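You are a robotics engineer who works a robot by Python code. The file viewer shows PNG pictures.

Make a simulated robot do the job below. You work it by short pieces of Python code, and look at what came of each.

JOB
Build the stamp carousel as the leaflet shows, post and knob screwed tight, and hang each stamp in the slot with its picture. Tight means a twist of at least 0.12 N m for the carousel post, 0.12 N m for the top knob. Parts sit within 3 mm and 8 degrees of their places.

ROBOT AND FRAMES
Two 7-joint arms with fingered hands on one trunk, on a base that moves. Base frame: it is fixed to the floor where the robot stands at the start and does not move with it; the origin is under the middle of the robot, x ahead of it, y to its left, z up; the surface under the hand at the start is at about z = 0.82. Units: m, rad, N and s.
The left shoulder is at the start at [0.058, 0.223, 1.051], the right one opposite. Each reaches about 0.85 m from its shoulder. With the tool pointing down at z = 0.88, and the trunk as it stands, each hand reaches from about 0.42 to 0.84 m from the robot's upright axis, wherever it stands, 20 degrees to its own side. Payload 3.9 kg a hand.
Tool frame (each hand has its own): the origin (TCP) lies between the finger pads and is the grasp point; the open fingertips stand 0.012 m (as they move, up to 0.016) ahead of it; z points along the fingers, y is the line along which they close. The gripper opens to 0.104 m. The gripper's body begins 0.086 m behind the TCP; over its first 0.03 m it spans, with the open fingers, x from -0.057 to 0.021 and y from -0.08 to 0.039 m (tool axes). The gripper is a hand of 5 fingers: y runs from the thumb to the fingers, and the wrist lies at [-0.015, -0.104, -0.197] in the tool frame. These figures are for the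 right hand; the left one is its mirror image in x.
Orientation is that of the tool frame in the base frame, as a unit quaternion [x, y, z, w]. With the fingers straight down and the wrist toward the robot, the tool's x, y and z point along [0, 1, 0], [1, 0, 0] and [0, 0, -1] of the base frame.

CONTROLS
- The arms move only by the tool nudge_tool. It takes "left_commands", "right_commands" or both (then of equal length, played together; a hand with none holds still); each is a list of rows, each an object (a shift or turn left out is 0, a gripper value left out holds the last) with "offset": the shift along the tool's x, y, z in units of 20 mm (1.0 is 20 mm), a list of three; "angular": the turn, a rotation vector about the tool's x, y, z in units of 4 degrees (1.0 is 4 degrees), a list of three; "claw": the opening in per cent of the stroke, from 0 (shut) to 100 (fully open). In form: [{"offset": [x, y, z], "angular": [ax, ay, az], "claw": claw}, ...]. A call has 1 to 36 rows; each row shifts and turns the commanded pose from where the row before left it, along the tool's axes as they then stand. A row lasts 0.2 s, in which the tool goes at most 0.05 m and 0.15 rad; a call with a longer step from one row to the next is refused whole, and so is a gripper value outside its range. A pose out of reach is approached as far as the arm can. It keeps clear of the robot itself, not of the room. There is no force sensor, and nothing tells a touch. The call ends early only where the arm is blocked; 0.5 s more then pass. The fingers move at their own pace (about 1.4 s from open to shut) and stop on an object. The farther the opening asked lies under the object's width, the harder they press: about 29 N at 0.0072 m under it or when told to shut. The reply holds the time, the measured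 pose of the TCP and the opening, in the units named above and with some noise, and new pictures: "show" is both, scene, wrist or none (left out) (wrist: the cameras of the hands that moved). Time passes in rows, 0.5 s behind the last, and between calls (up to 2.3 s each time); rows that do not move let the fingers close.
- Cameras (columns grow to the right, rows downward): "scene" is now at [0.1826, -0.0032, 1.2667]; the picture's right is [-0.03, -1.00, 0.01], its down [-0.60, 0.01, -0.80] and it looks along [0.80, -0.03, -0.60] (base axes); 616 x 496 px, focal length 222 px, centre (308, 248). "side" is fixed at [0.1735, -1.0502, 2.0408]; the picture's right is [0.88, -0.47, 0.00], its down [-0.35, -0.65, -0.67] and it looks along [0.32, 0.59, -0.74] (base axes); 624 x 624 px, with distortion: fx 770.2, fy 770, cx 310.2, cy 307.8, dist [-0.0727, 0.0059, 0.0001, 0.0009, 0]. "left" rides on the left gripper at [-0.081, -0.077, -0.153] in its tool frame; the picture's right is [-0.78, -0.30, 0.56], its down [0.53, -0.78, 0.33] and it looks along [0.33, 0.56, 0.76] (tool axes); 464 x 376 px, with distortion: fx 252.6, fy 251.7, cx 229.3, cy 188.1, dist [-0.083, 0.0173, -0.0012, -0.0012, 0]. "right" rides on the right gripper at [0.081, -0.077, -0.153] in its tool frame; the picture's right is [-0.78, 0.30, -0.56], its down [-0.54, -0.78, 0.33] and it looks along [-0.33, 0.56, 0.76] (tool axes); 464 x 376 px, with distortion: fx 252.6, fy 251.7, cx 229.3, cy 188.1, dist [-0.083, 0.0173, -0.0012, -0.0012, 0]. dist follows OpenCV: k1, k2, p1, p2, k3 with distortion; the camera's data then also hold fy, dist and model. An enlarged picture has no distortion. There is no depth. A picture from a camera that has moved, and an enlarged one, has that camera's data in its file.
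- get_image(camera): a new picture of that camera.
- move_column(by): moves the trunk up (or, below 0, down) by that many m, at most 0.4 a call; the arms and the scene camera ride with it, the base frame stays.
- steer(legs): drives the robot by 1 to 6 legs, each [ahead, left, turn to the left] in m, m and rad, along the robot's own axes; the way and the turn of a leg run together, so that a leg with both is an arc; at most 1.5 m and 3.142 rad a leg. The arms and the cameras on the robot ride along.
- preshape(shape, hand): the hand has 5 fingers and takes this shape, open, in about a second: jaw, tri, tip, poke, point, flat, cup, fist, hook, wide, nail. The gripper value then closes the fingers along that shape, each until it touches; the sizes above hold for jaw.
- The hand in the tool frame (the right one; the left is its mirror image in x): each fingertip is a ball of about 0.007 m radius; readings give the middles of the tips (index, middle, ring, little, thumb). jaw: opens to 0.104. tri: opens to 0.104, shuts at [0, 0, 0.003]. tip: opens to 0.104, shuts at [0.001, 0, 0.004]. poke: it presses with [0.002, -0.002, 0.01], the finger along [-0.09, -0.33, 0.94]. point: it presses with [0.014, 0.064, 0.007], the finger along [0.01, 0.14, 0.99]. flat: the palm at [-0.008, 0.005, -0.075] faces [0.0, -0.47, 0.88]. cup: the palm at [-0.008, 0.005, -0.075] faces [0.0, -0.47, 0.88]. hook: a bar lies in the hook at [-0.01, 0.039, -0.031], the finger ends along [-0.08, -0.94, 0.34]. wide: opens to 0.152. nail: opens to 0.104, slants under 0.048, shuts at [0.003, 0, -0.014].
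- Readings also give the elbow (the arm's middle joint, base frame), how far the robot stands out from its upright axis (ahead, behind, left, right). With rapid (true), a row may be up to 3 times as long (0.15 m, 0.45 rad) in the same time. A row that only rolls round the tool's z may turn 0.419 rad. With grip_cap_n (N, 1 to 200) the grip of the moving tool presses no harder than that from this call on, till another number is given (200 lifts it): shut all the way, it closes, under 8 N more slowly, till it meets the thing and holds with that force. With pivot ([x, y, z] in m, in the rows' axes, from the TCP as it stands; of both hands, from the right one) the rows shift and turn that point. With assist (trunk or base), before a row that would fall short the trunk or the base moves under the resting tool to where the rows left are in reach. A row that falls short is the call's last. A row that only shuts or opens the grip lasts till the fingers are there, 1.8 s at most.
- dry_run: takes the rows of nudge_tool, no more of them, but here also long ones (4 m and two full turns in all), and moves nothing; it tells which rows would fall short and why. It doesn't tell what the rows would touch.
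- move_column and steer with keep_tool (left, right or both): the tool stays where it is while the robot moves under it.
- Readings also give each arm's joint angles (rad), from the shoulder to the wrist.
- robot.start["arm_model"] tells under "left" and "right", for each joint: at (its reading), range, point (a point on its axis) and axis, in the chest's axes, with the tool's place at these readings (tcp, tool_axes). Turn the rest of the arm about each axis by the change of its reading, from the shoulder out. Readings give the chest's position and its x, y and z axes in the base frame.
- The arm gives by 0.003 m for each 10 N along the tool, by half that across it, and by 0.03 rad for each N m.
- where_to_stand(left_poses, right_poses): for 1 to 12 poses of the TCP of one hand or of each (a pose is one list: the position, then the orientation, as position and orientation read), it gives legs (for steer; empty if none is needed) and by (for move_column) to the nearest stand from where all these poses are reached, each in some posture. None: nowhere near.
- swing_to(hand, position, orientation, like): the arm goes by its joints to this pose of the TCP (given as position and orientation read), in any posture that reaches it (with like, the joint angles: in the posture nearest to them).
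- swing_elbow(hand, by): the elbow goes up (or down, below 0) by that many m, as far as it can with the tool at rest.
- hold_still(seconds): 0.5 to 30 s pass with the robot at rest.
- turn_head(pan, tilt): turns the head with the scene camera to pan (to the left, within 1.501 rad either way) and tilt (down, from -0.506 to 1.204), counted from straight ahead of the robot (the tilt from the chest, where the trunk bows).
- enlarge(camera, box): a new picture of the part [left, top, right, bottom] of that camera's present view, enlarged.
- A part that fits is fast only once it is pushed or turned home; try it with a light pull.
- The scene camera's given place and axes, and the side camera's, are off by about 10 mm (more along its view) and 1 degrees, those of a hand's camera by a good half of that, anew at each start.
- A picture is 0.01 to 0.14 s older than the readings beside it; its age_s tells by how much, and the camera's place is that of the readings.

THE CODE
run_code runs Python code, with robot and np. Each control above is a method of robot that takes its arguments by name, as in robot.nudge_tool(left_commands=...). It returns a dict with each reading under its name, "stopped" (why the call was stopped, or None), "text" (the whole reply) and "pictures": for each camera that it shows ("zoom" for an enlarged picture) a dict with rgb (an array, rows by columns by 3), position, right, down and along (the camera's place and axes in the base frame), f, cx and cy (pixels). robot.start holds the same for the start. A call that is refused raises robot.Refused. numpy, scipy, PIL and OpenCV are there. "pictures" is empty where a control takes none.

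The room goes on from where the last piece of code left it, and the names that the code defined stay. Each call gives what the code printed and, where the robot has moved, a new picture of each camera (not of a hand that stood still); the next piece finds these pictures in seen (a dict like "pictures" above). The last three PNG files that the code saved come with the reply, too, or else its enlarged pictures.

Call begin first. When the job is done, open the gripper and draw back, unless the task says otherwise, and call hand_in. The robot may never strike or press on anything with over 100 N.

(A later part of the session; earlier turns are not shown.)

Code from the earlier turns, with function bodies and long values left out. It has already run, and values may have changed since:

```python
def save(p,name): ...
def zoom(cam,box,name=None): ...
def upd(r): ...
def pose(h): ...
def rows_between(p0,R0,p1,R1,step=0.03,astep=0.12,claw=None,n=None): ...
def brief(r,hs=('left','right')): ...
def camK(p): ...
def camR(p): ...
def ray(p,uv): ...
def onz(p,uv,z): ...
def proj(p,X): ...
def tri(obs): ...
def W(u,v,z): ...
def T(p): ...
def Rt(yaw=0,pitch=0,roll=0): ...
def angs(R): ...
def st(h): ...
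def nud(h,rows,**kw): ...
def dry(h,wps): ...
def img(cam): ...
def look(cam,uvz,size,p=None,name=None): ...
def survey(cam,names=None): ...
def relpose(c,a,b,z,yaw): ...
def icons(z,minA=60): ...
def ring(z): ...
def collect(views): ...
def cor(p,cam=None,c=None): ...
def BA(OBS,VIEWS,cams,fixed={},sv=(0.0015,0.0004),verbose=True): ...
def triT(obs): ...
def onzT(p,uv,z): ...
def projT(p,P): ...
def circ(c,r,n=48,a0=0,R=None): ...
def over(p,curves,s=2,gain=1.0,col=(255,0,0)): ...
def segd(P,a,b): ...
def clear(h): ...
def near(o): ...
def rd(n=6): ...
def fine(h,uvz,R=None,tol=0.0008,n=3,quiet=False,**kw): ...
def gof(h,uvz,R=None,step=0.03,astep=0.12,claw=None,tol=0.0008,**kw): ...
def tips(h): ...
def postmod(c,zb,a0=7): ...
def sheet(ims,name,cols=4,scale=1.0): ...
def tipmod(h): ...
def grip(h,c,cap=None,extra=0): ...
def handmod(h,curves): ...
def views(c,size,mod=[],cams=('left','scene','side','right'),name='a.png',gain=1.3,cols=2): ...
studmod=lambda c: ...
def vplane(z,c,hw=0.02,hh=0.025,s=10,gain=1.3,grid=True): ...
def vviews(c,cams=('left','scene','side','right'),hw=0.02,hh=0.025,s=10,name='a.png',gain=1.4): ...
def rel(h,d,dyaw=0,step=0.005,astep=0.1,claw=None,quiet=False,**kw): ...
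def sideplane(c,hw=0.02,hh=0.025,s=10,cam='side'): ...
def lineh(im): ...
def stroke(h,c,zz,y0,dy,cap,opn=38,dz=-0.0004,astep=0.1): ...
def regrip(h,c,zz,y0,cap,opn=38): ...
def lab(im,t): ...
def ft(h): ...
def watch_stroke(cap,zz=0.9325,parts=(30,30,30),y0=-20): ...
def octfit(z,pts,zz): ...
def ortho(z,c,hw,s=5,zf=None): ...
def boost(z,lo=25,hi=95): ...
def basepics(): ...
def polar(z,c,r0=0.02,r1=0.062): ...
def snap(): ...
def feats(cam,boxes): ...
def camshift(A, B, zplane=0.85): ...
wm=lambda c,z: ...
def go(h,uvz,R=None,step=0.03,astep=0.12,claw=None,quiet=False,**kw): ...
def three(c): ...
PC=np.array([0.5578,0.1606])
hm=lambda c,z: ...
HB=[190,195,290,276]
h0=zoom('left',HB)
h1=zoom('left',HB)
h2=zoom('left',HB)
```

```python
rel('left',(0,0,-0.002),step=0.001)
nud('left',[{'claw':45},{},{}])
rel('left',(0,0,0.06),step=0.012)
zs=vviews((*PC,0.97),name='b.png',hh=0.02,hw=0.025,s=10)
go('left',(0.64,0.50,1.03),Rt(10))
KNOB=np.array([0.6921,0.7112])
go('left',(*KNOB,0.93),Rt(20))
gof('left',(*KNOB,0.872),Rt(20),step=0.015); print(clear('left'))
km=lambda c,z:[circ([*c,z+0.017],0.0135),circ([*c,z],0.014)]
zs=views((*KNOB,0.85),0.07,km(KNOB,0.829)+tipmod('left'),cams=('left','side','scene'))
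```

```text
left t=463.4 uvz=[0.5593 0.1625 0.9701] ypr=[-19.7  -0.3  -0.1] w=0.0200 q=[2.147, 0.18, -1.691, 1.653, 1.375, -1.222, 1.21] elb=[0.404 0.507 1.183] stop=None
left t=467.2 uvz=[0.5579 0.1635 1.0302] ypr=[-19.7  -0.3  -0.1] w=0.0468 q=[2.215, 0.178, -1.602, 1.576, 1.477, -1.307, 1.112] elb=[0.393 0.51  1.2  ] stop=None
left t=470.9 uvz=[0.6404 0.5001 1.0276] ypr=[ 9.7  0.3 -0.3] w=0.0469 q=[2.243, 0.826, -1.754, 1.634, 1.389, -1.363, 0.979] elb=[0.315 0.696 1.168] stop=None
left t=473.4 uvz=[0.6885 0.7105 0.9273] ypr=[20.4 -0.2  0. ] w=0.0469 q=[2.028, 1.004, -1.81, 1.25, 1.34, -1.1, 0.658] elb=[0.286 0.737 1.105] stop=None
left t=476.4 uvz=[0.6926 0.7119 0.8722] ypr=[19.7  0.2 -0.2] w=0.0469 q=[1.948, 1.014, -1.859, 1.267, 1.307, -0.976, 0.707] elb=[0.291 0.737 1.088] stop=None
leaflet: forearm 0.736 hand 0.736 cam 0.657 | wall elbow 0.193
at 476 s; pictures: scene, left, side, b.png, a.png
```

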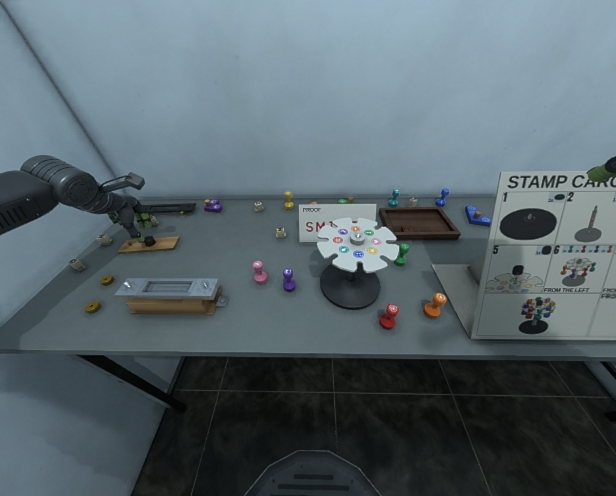

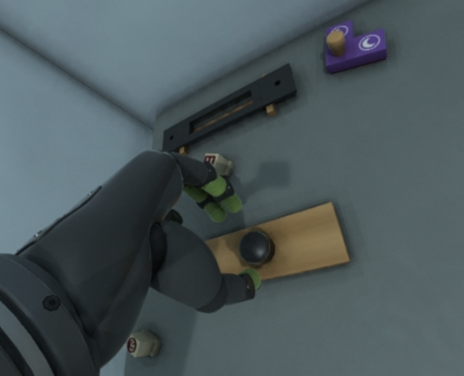

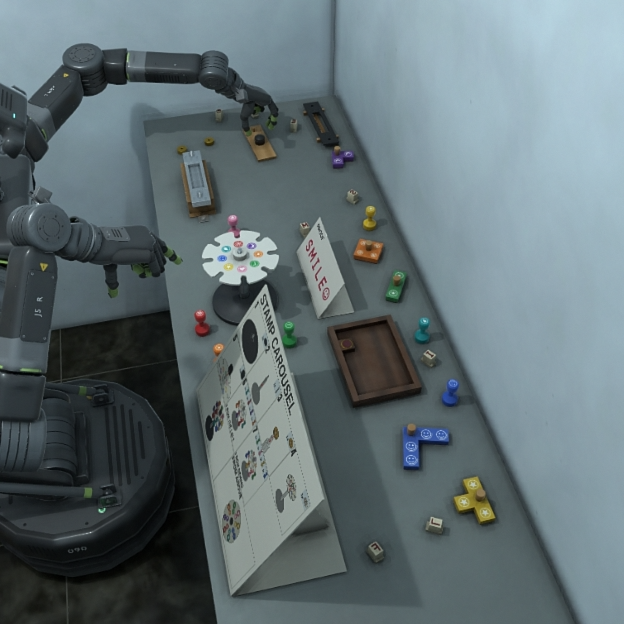

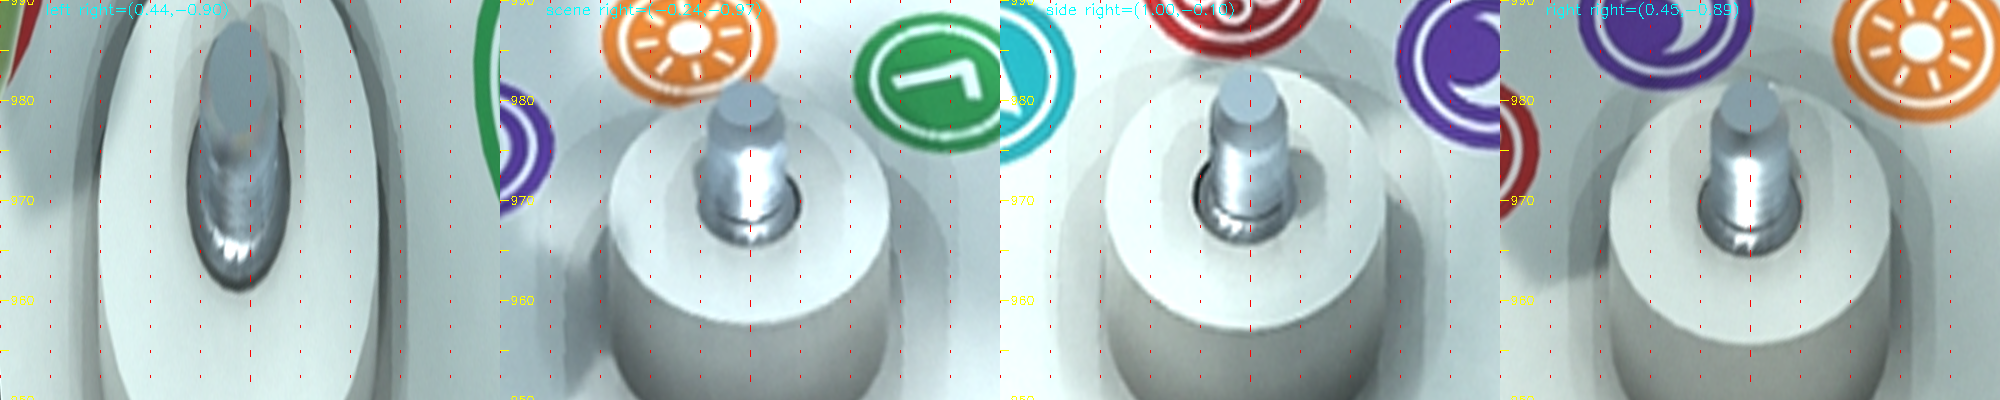

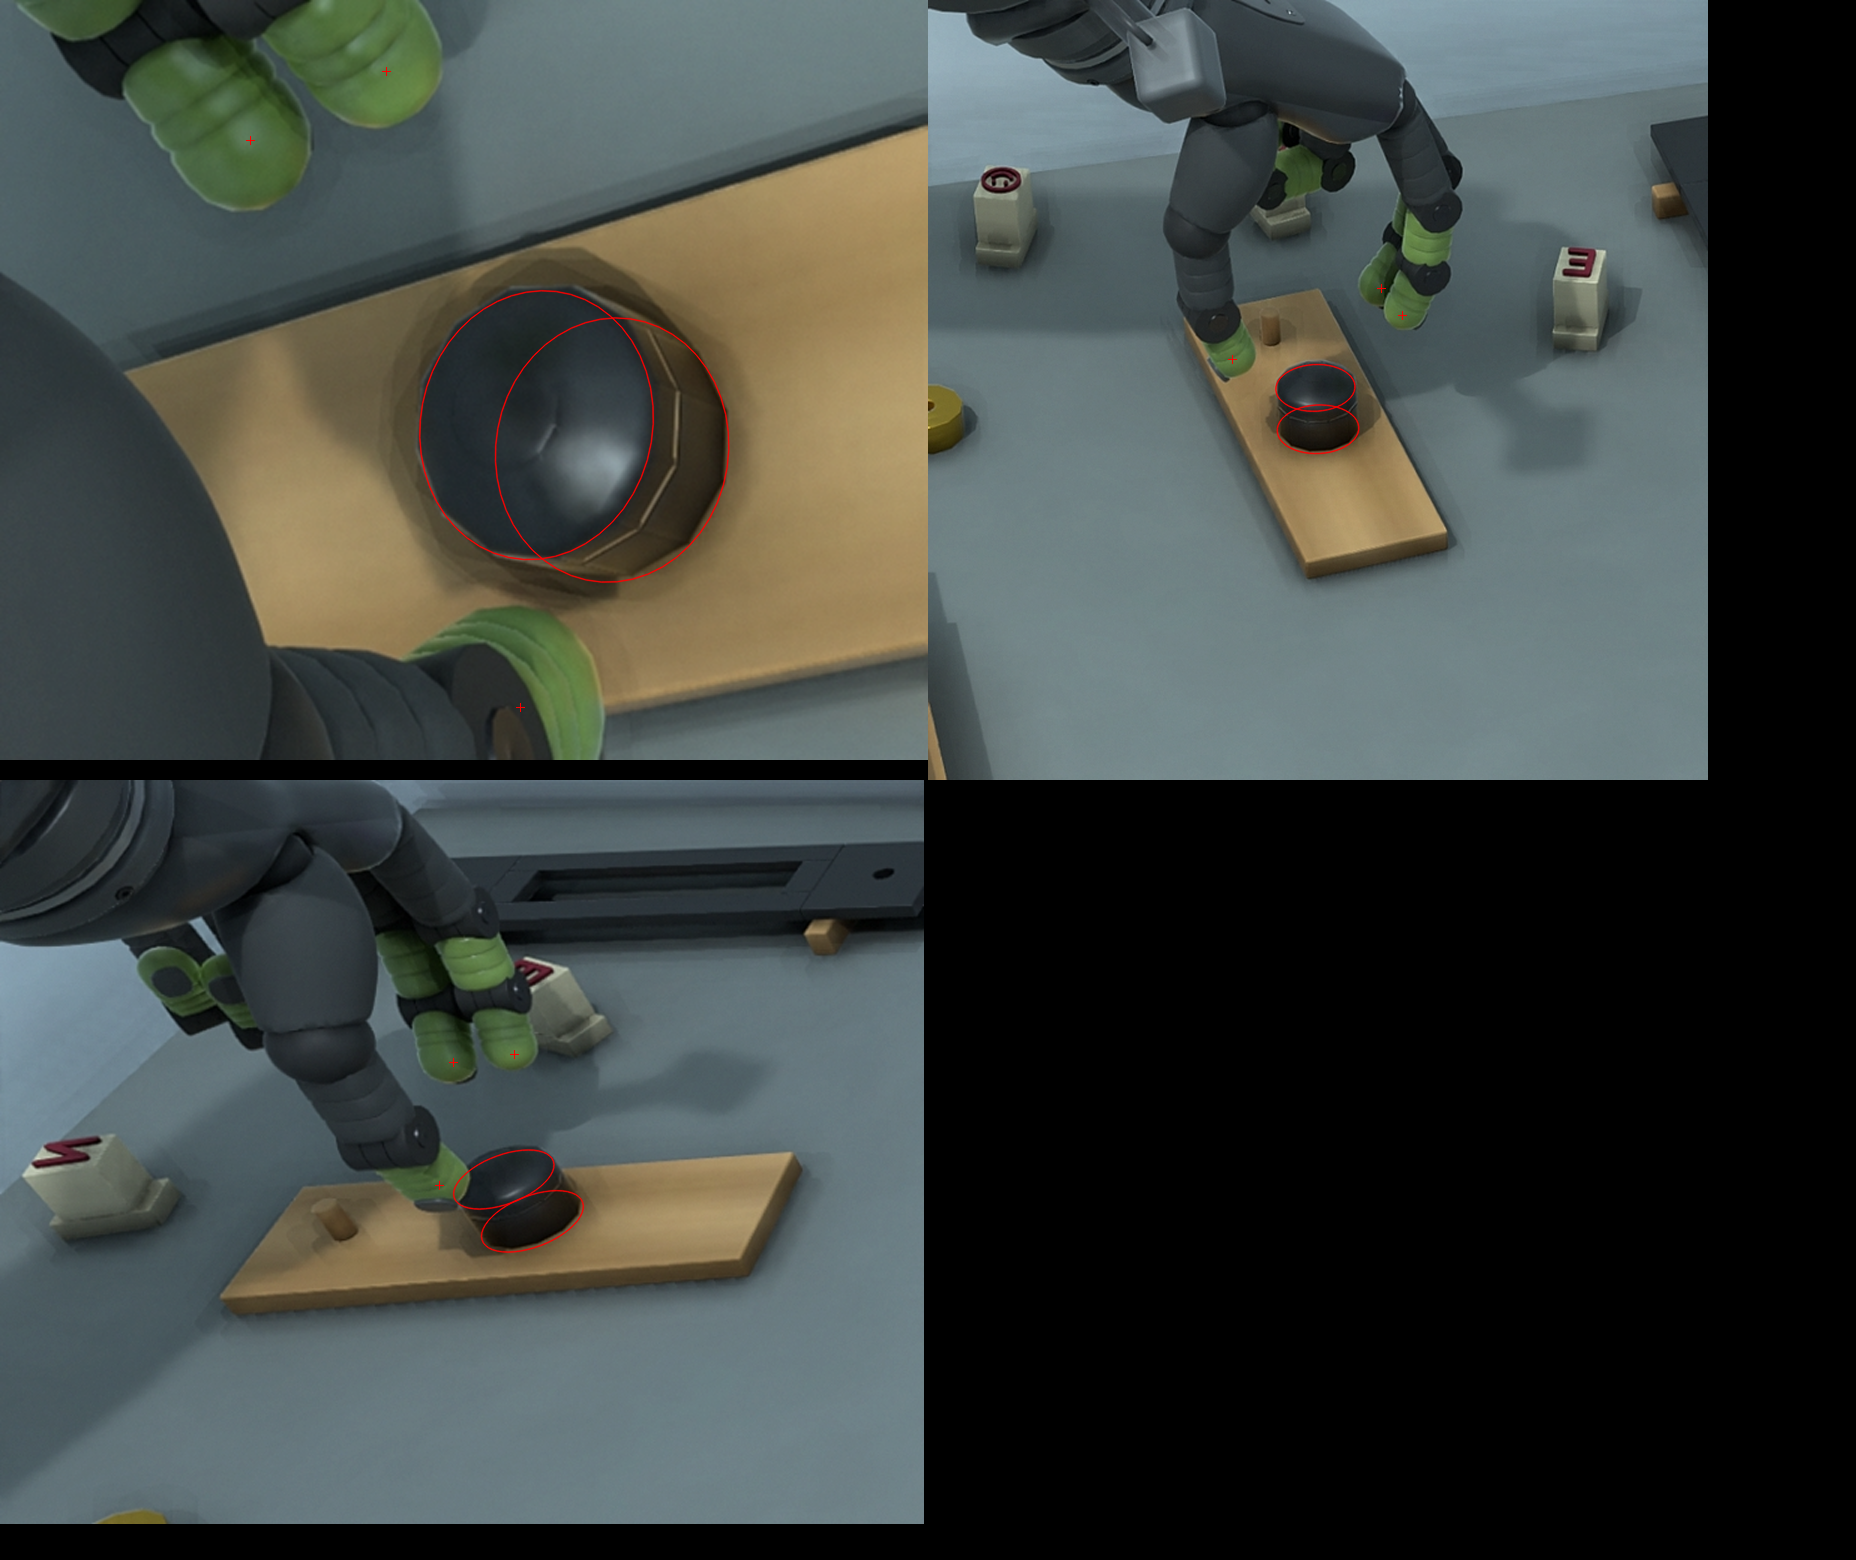

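```python
nud('left',[{'claw':36}])
gof('left',(KNOB[0]+0.0003,KNOB[1]-0.0003,0.8428),Rt(20),step=0.008)
grip('left',0,6,4); grip('left',0,12,2); st('left')
ims=three((*KNOB,0.84))
rel('left',(0,0,0.02),step=0.004); print(ft('left'))
ims+=three((*KNOB,0.85))
sheet(ims,'a.png',3)
```

```text
left t=480.8 uvz=[0.6909 0.7119 0.8421] ypr=[20.2 -0.1 -0.1] w=0.0377 q=[1.888, 1.016, -1.859, 1.272, 1.271, -0.93, 0.749] elb=[0.292 0.74  1.079] stop=None
grip left 0.0232 [[-0.0087, 0.0165, 0.0042], [0.0091, 0.0172, 0.0046], [0.0003, -0.0199, 0.0032]]
grip left 0.019 [[-0.0101, 0.0154, 0.0036], [0.0086, 0.016, 0.0041], [-0.0005, -0.0195, 0.0033]]
left t=483.8 uvz=[0.691  0.7119 0.8419] ypr=[20.2 -0.2  0. ] w=0.0190 q=[1.888, 1.016, -1.859, 1.272, 1.271, -0.93, 0.749] elb=[0.292 0.74  1.079] stop=None
left t=485.1 uvz=[0.6899 0.7091 0.8626] ypr=[20.2 -0.1 -0.1] w=0.0188 q=[1.92, 1.023, -1.84, 1.283, 1.279, -0.977, 0.733] elb=[0.289 0.74  1.085] stop=None
[[-10.1, 15.4, 3.6], [8.1, 16.3, 2.7], [-0.5, -19.5, 3.3]]
at 485 s; pictures: scene, left, side, a.png
```

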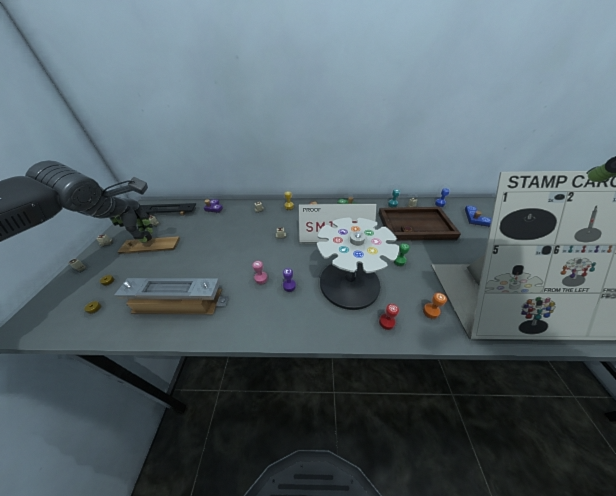

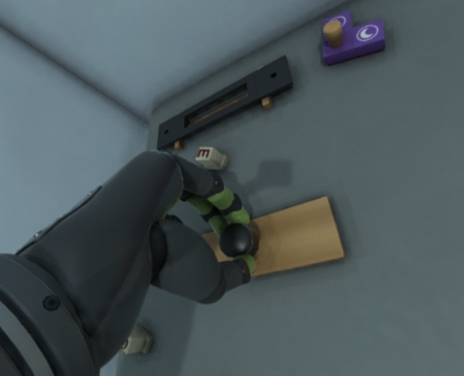

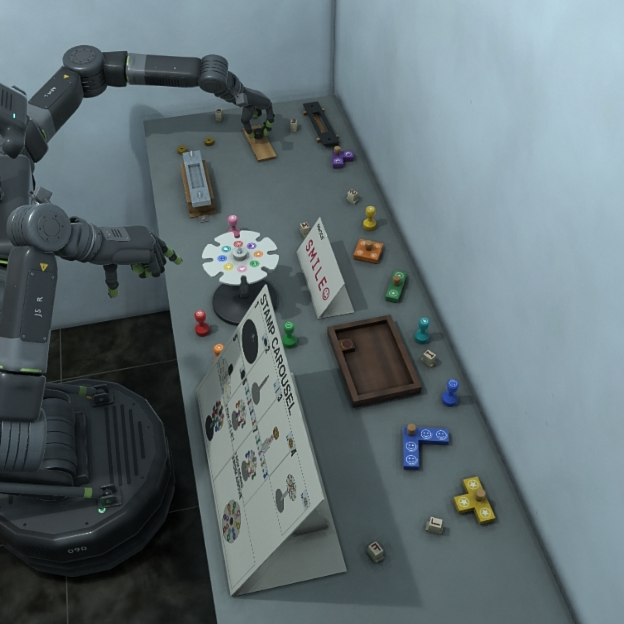

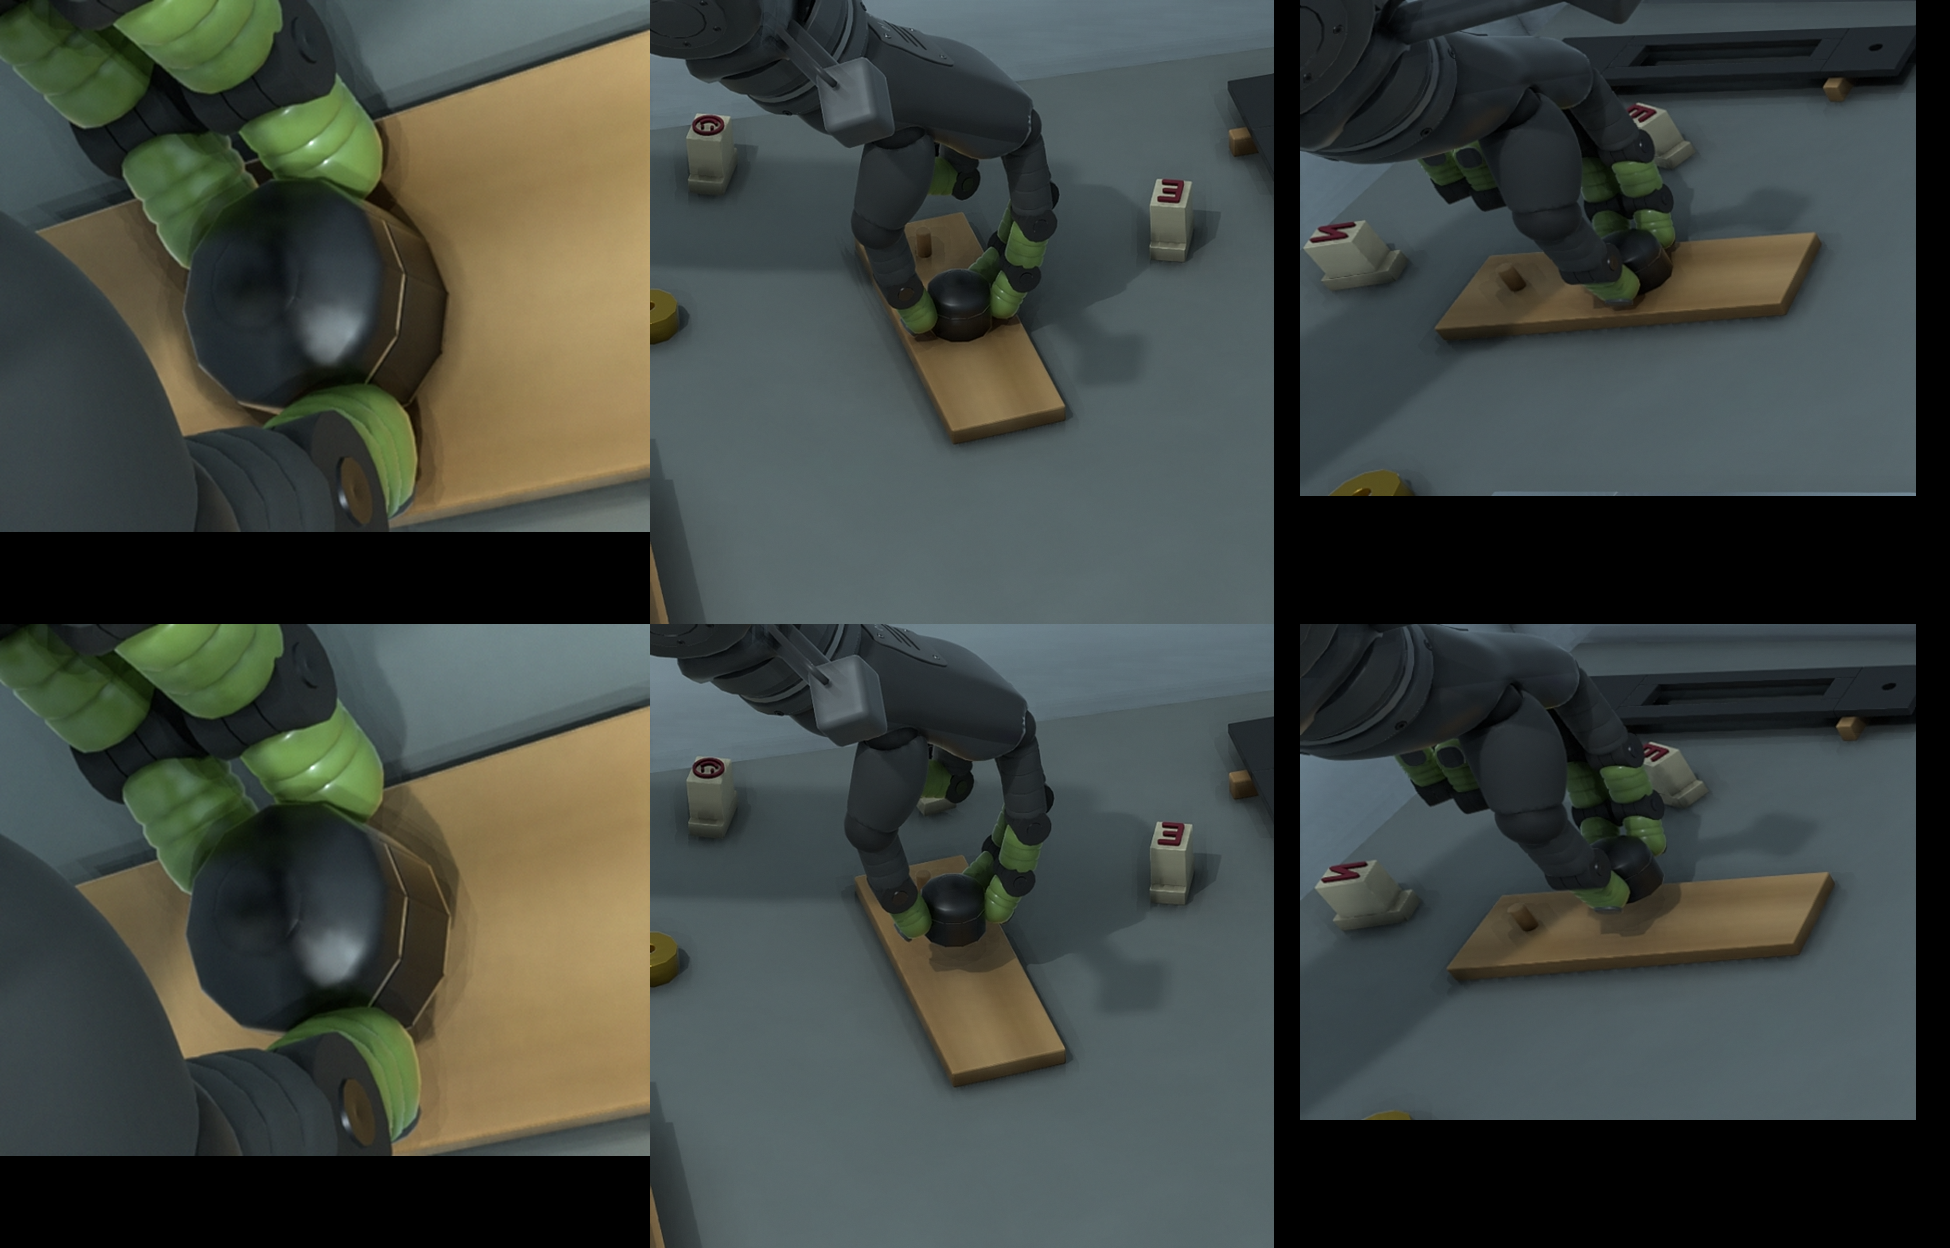

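```python
go('left',(0.68,0.68,0.95),Rt(15),step=0.02)
go('left',(0.60,0.36,1.04),Rt(-5),step=0.03)
go('left',(PC[0]+0.001,PC[1]+0.0008,1.02),Rt(-15),step=0.02)
gof('left',(PC[0]+0.001,PC[1]+0.0008,0.999),Rt(-15),step=0.006); print(ft('left'))
zs=vviews((*PC,0.985),name='a.png',hh=0.035,hw=0.025,s=10)
```

```text
left t=486.8 uvz=[0.6807 0.6819 0.9509] ypr=[15.   0.1  0.4] w=0.0188 q=[2.122, 1.016, -1.829, 1.342, 1.379, -1.141, 0.625] elb=[0.281 0.74  1.112] stop=None
left t=489.9 uvz=[0.6004 0.3597 1.042 ] ypr=[-5.2 -0.1 -0.3] w=0.0187 q=[2.269, 0.618, -1.674, 1.716, 1.484, -1.363, 1.033] elb=[0.344 0.642 1.19 ] stop=None
left t=492.8 uvz=[0.558  0.1617 1.0202] ypr=[-14.9   0.3  -0. ] w=0.0187 q=[2.251, 0.155, -1.648, 1.59, 1.466, -1.319, 1.23] elb=[0.393 0.501 1.209] stop=None
left t=496.4 uvz=[0.5597 0.1587 1.0003] ypr=[-14.8   0.3  -0. ] w=0.0188 q=[2.217, 0.15, -1.663, 1.611, 1.424, -1.3, 1.262] elb=[0.398 0.5   1.197] stop=None
[[-9.3, 16.1, 4.0], [8.8, 15.1, 3.7], [0.5, -20.2, 3.2]]
at 496 s; pictures: scene, left, side, a.png
```

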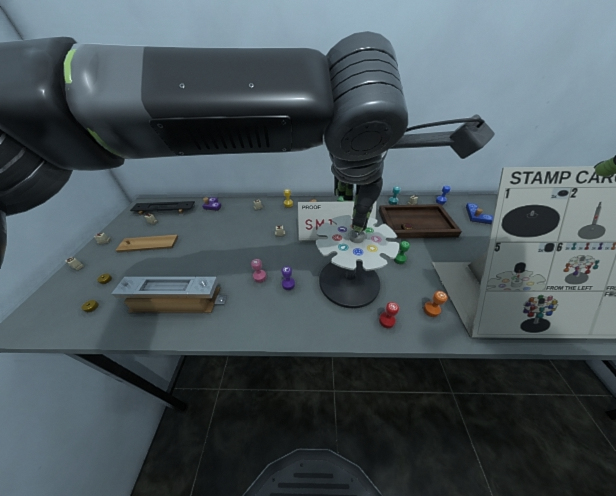

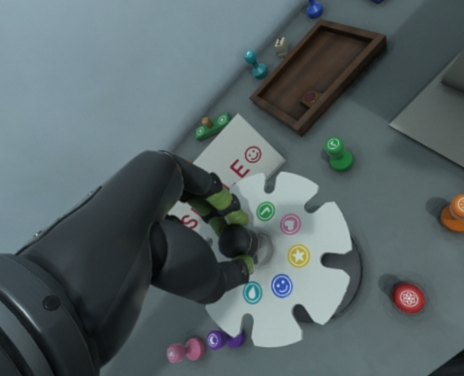

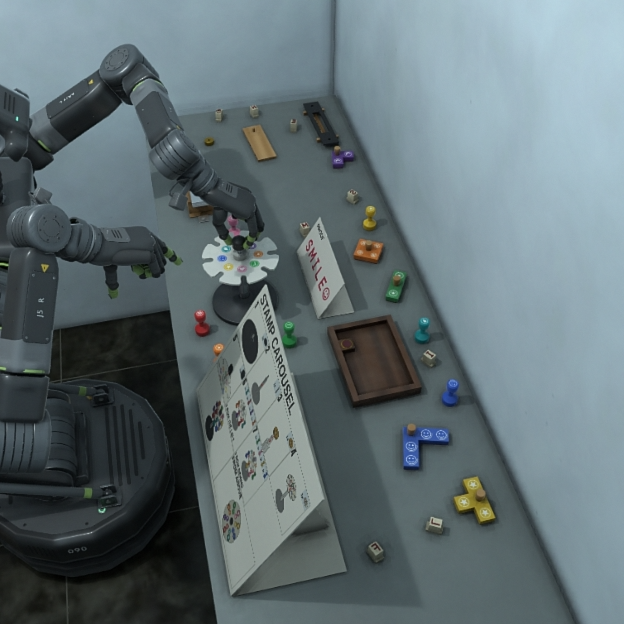

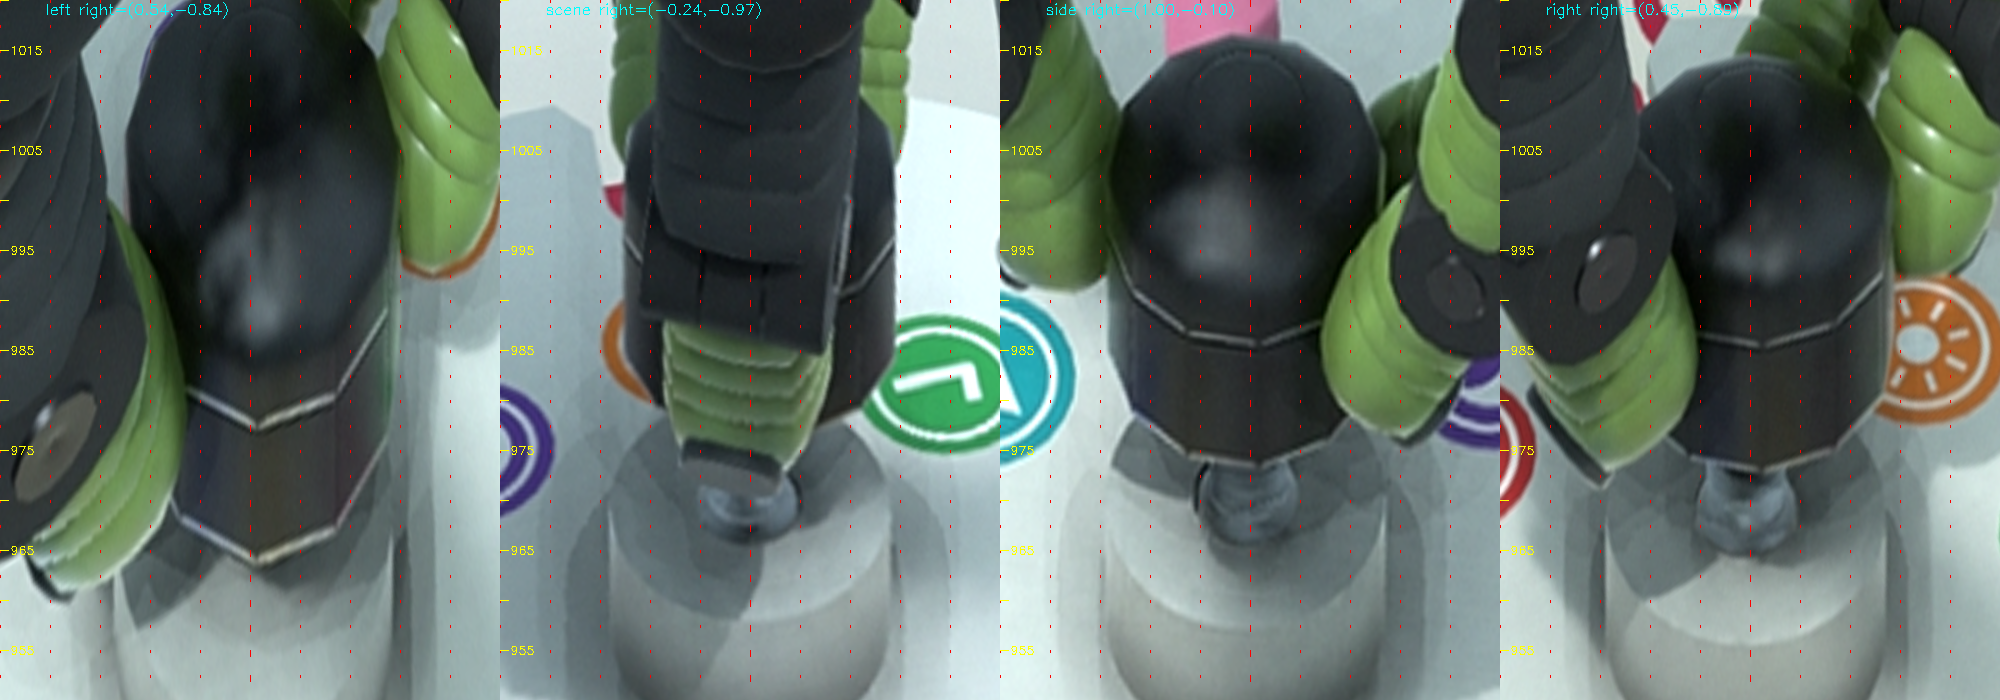

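```python
h0=zoom('left',HB)
rel('left',(0,0.0007,-0.005),step=0.002)
zs=vviews((*PC,0.98),name='b.png',hh=0.025,hw=0.025,s=10)
rel('left',(0,0,-0.005),step=0.001); print(ft('left'))
zs=vviews((*PC,0.98),name='a.png',hh=0.025,hw=0.025,s=10); h1=zoom('left',HB)
sheet([h0,h1],'c.png',3,1.4)
```

```text
left t=497.4 uvz=[0.5584 0.1611 0.9926] ypr=[-14.8   0.3  -0. ] w=0.0188 q=[2.222, 0.152, -1.684, 1.625, 1.424, -1.283, 1.276] elb=[0.398 0.5   1.197] stop=None
left t=498.7 uvz=[0.5573 0.1605 0.9907] ypr=[-14.8   0.5  -0. ] w=0.0189 q=[2.218, 0.155, -1.686, 1.632, 1.415, -1.279, 1.283] elb=[0.399 0.503 1.198] stop=None
[[-7.7, 14.3, 4.0], [8.8, 15.1, 3.7], [0.5, -19.7, 2.8]]
at 499 s; pictures: scene, left, side, b.png, a.png, c.png
```

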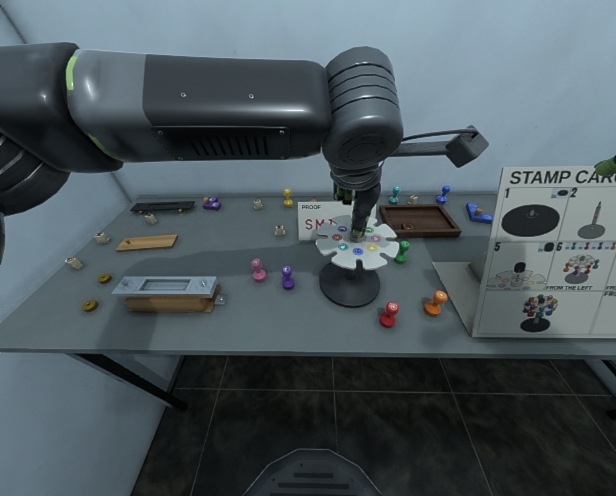

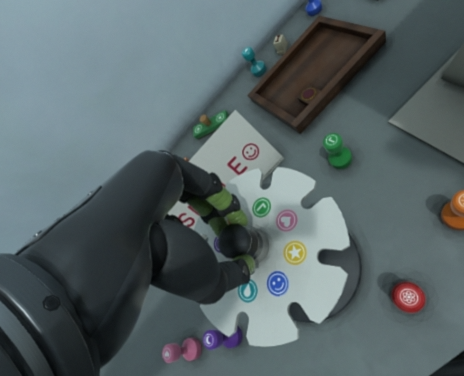

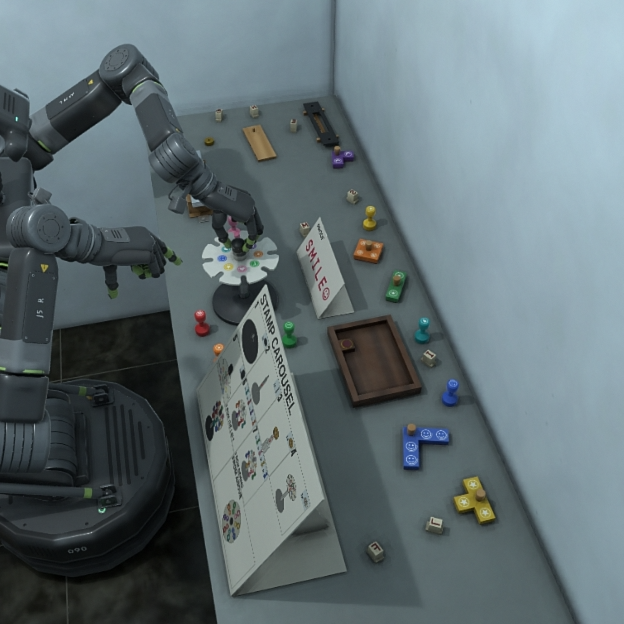

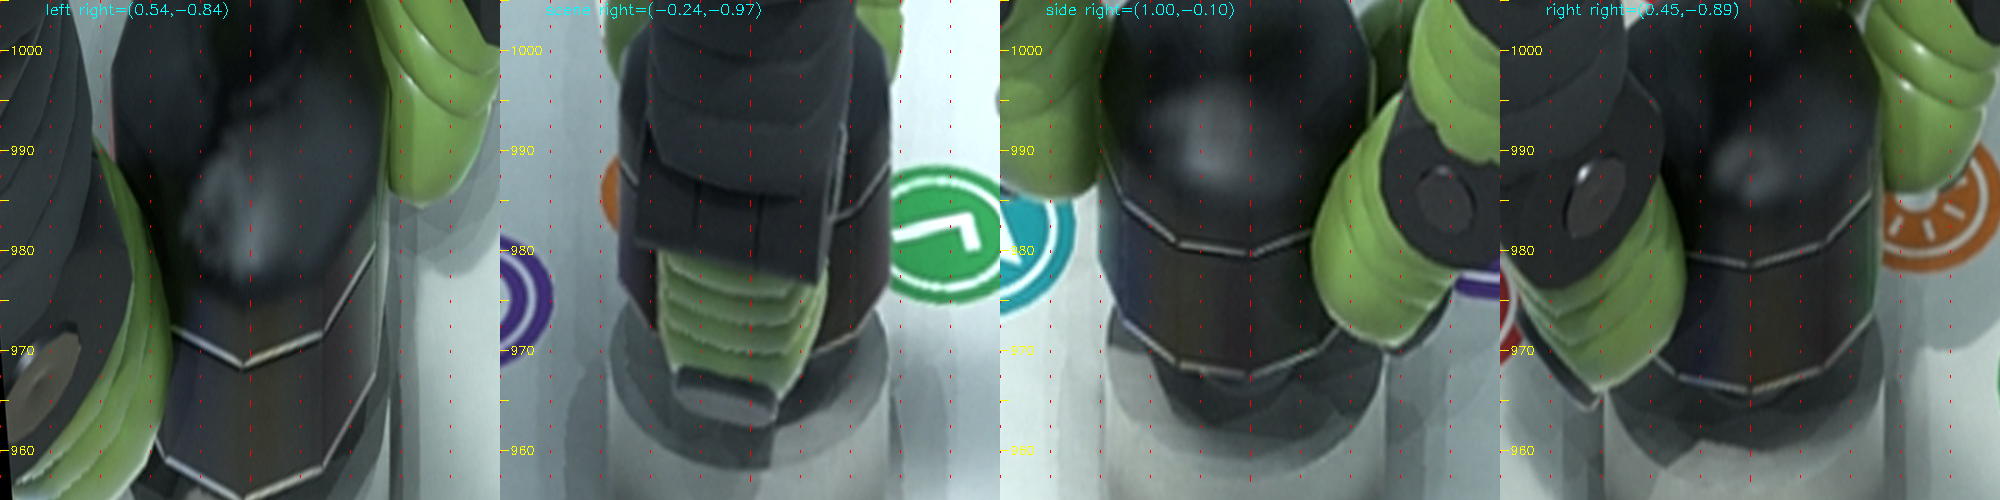

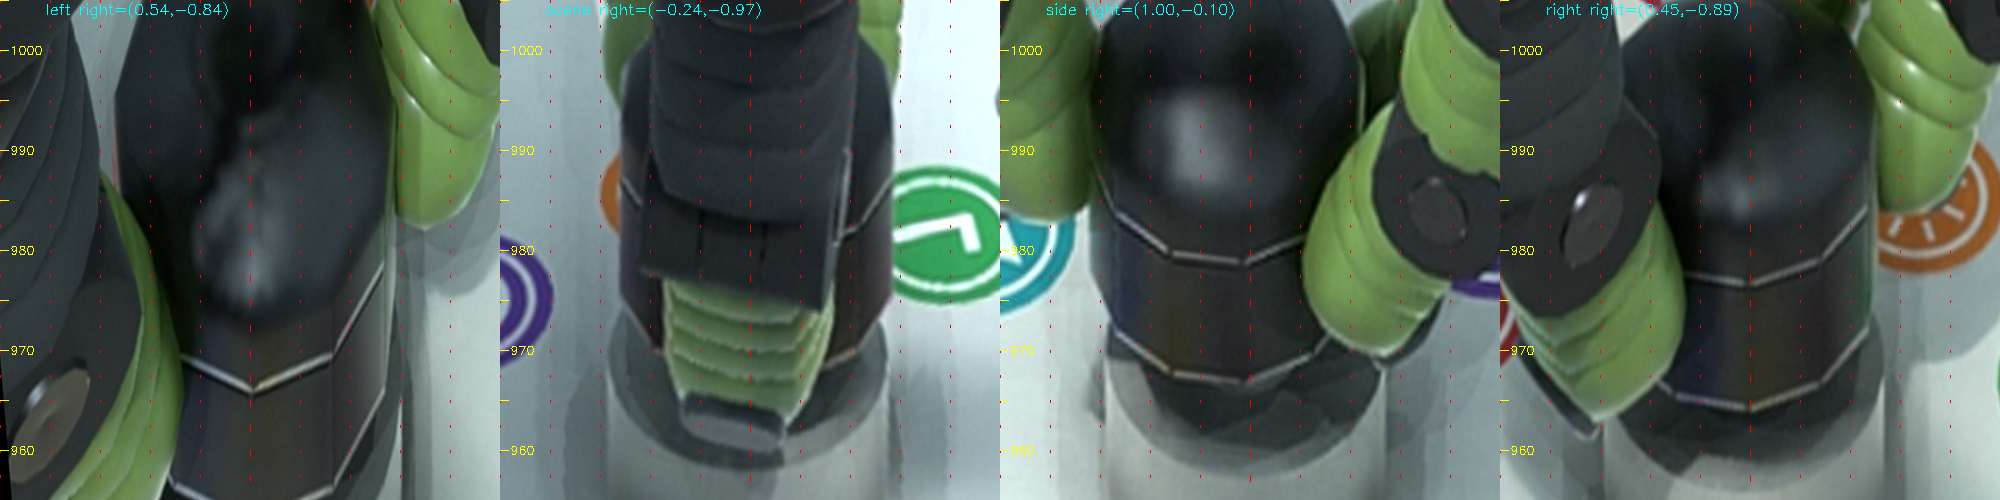

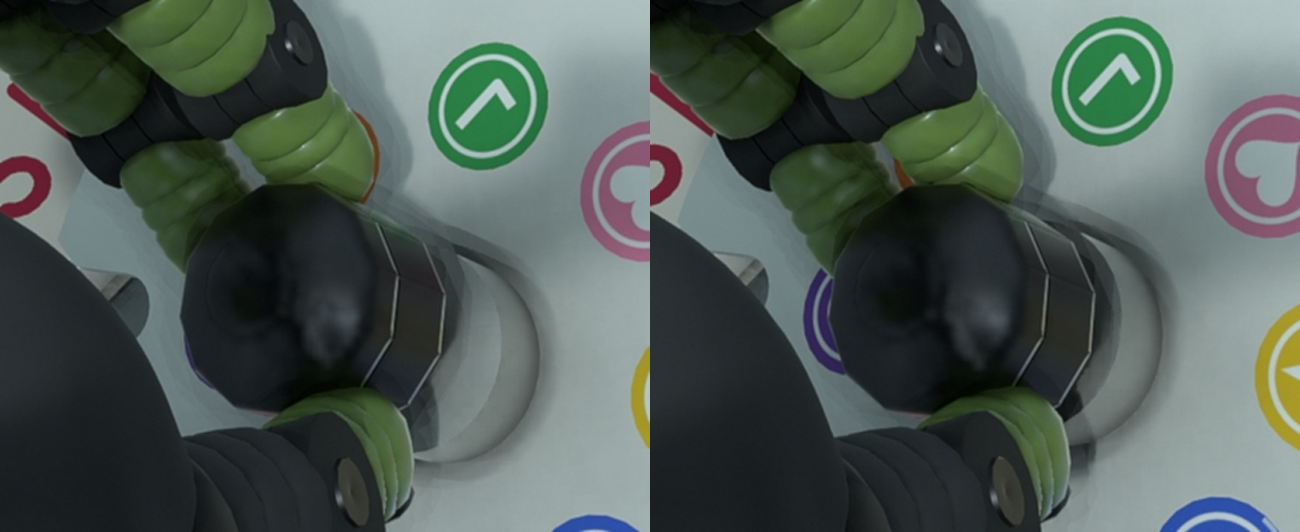

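```python
rel('left',(0,0,0.0045),step=0.002)
rel('left',(0.0013,0.0005,0),step=0.002)
zs=vviews((*PC,0.98),name='a.png',hh=0.025,hw=0.025,s=10)
```

```text
left t=499.6 uvz=[0.5575 0.1605 0.9912] ypr=[-14.9   0.3  -0. ] w=0.0189 q=[2.218, 0.154, -1.682, 1.628, 1.419, -1.283, 1.279] elb=[0.399 0.503 1.198] stop=None
left t=500.1 uvz=[0.5586 0.1614 0.9919] ypr=[-14.9   0.3  -0. ] w=0.0189 q=[2.218, 0.155, -1.684, 1.627, 1.419, -1.283, 1.276] elb=[0.396 0.504 1.197] stop=None
at 500 s; pictures: scene, side, a.png
```

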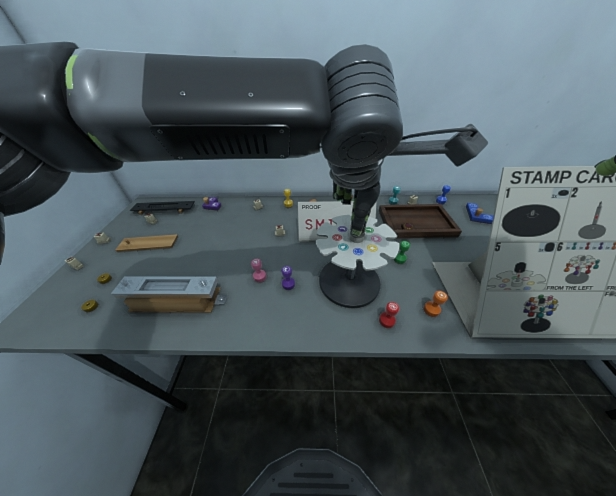

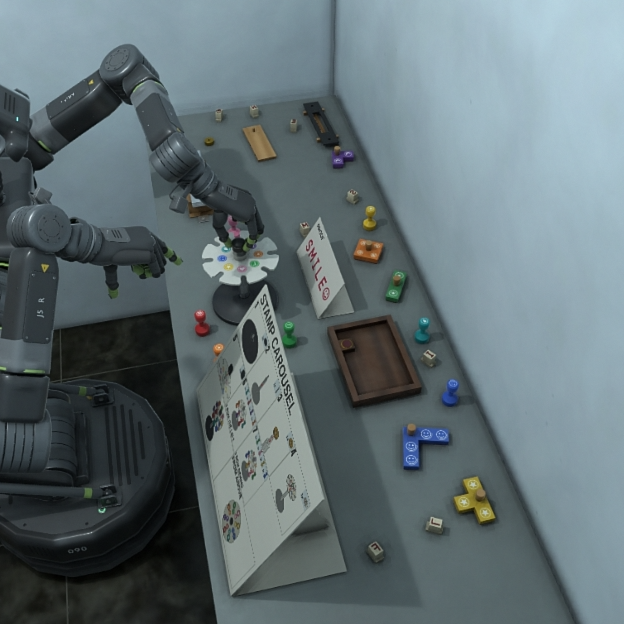

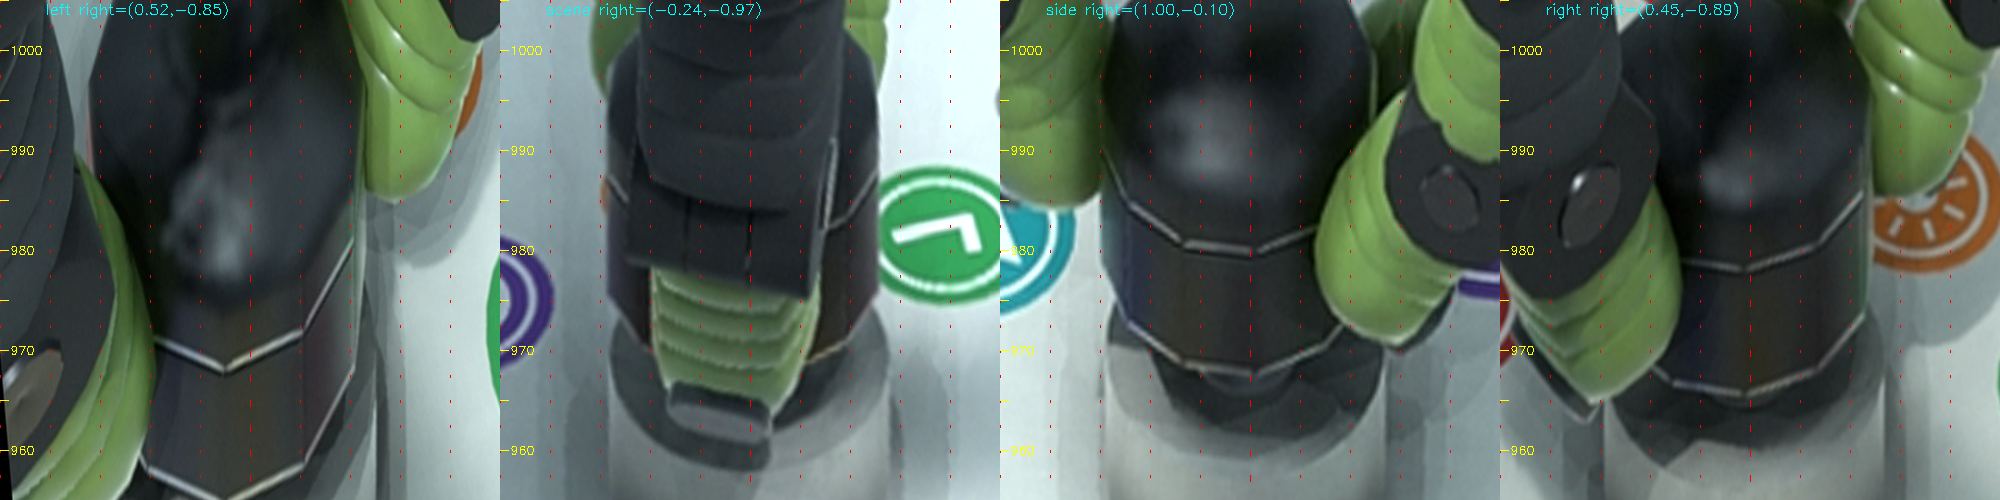

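```python
rel('left',(0.0009,-0.0004,0),step=0.002)
zs=vviews((*PC,0.98),name='b.png',hh=0.025,hw=0.025,s=10)
rel('left',(0.0002,0,-0.003),step=0.001)
zs=vviews((*PC,0.98),name='a.png',hh=0.025,hw=0.025,s=10)
```

```text
left t=500.8 uvz=[0.5585 0.1613 0.9919] ypr=[-14.9   0.3  -0. ] w=0.0189 q=[2.218, 0.155, -1.684, 1.627, 1.419, -1.283, 1.276] elb=[0.396 0.504 1.197] stop=None
left t=501.9 uvz=[0.5603 0.1619 0.9879] ypr=[-14.9   0.3  -0. ] w=0.0188 q=[2.211, 0.154, -1.688, 1.625, 1.412, -1.278, 1.276] elb=[0.399 0.503 1.196] stop=None
at 502 s; pictures: scene, left, side, b.png, a.png
```

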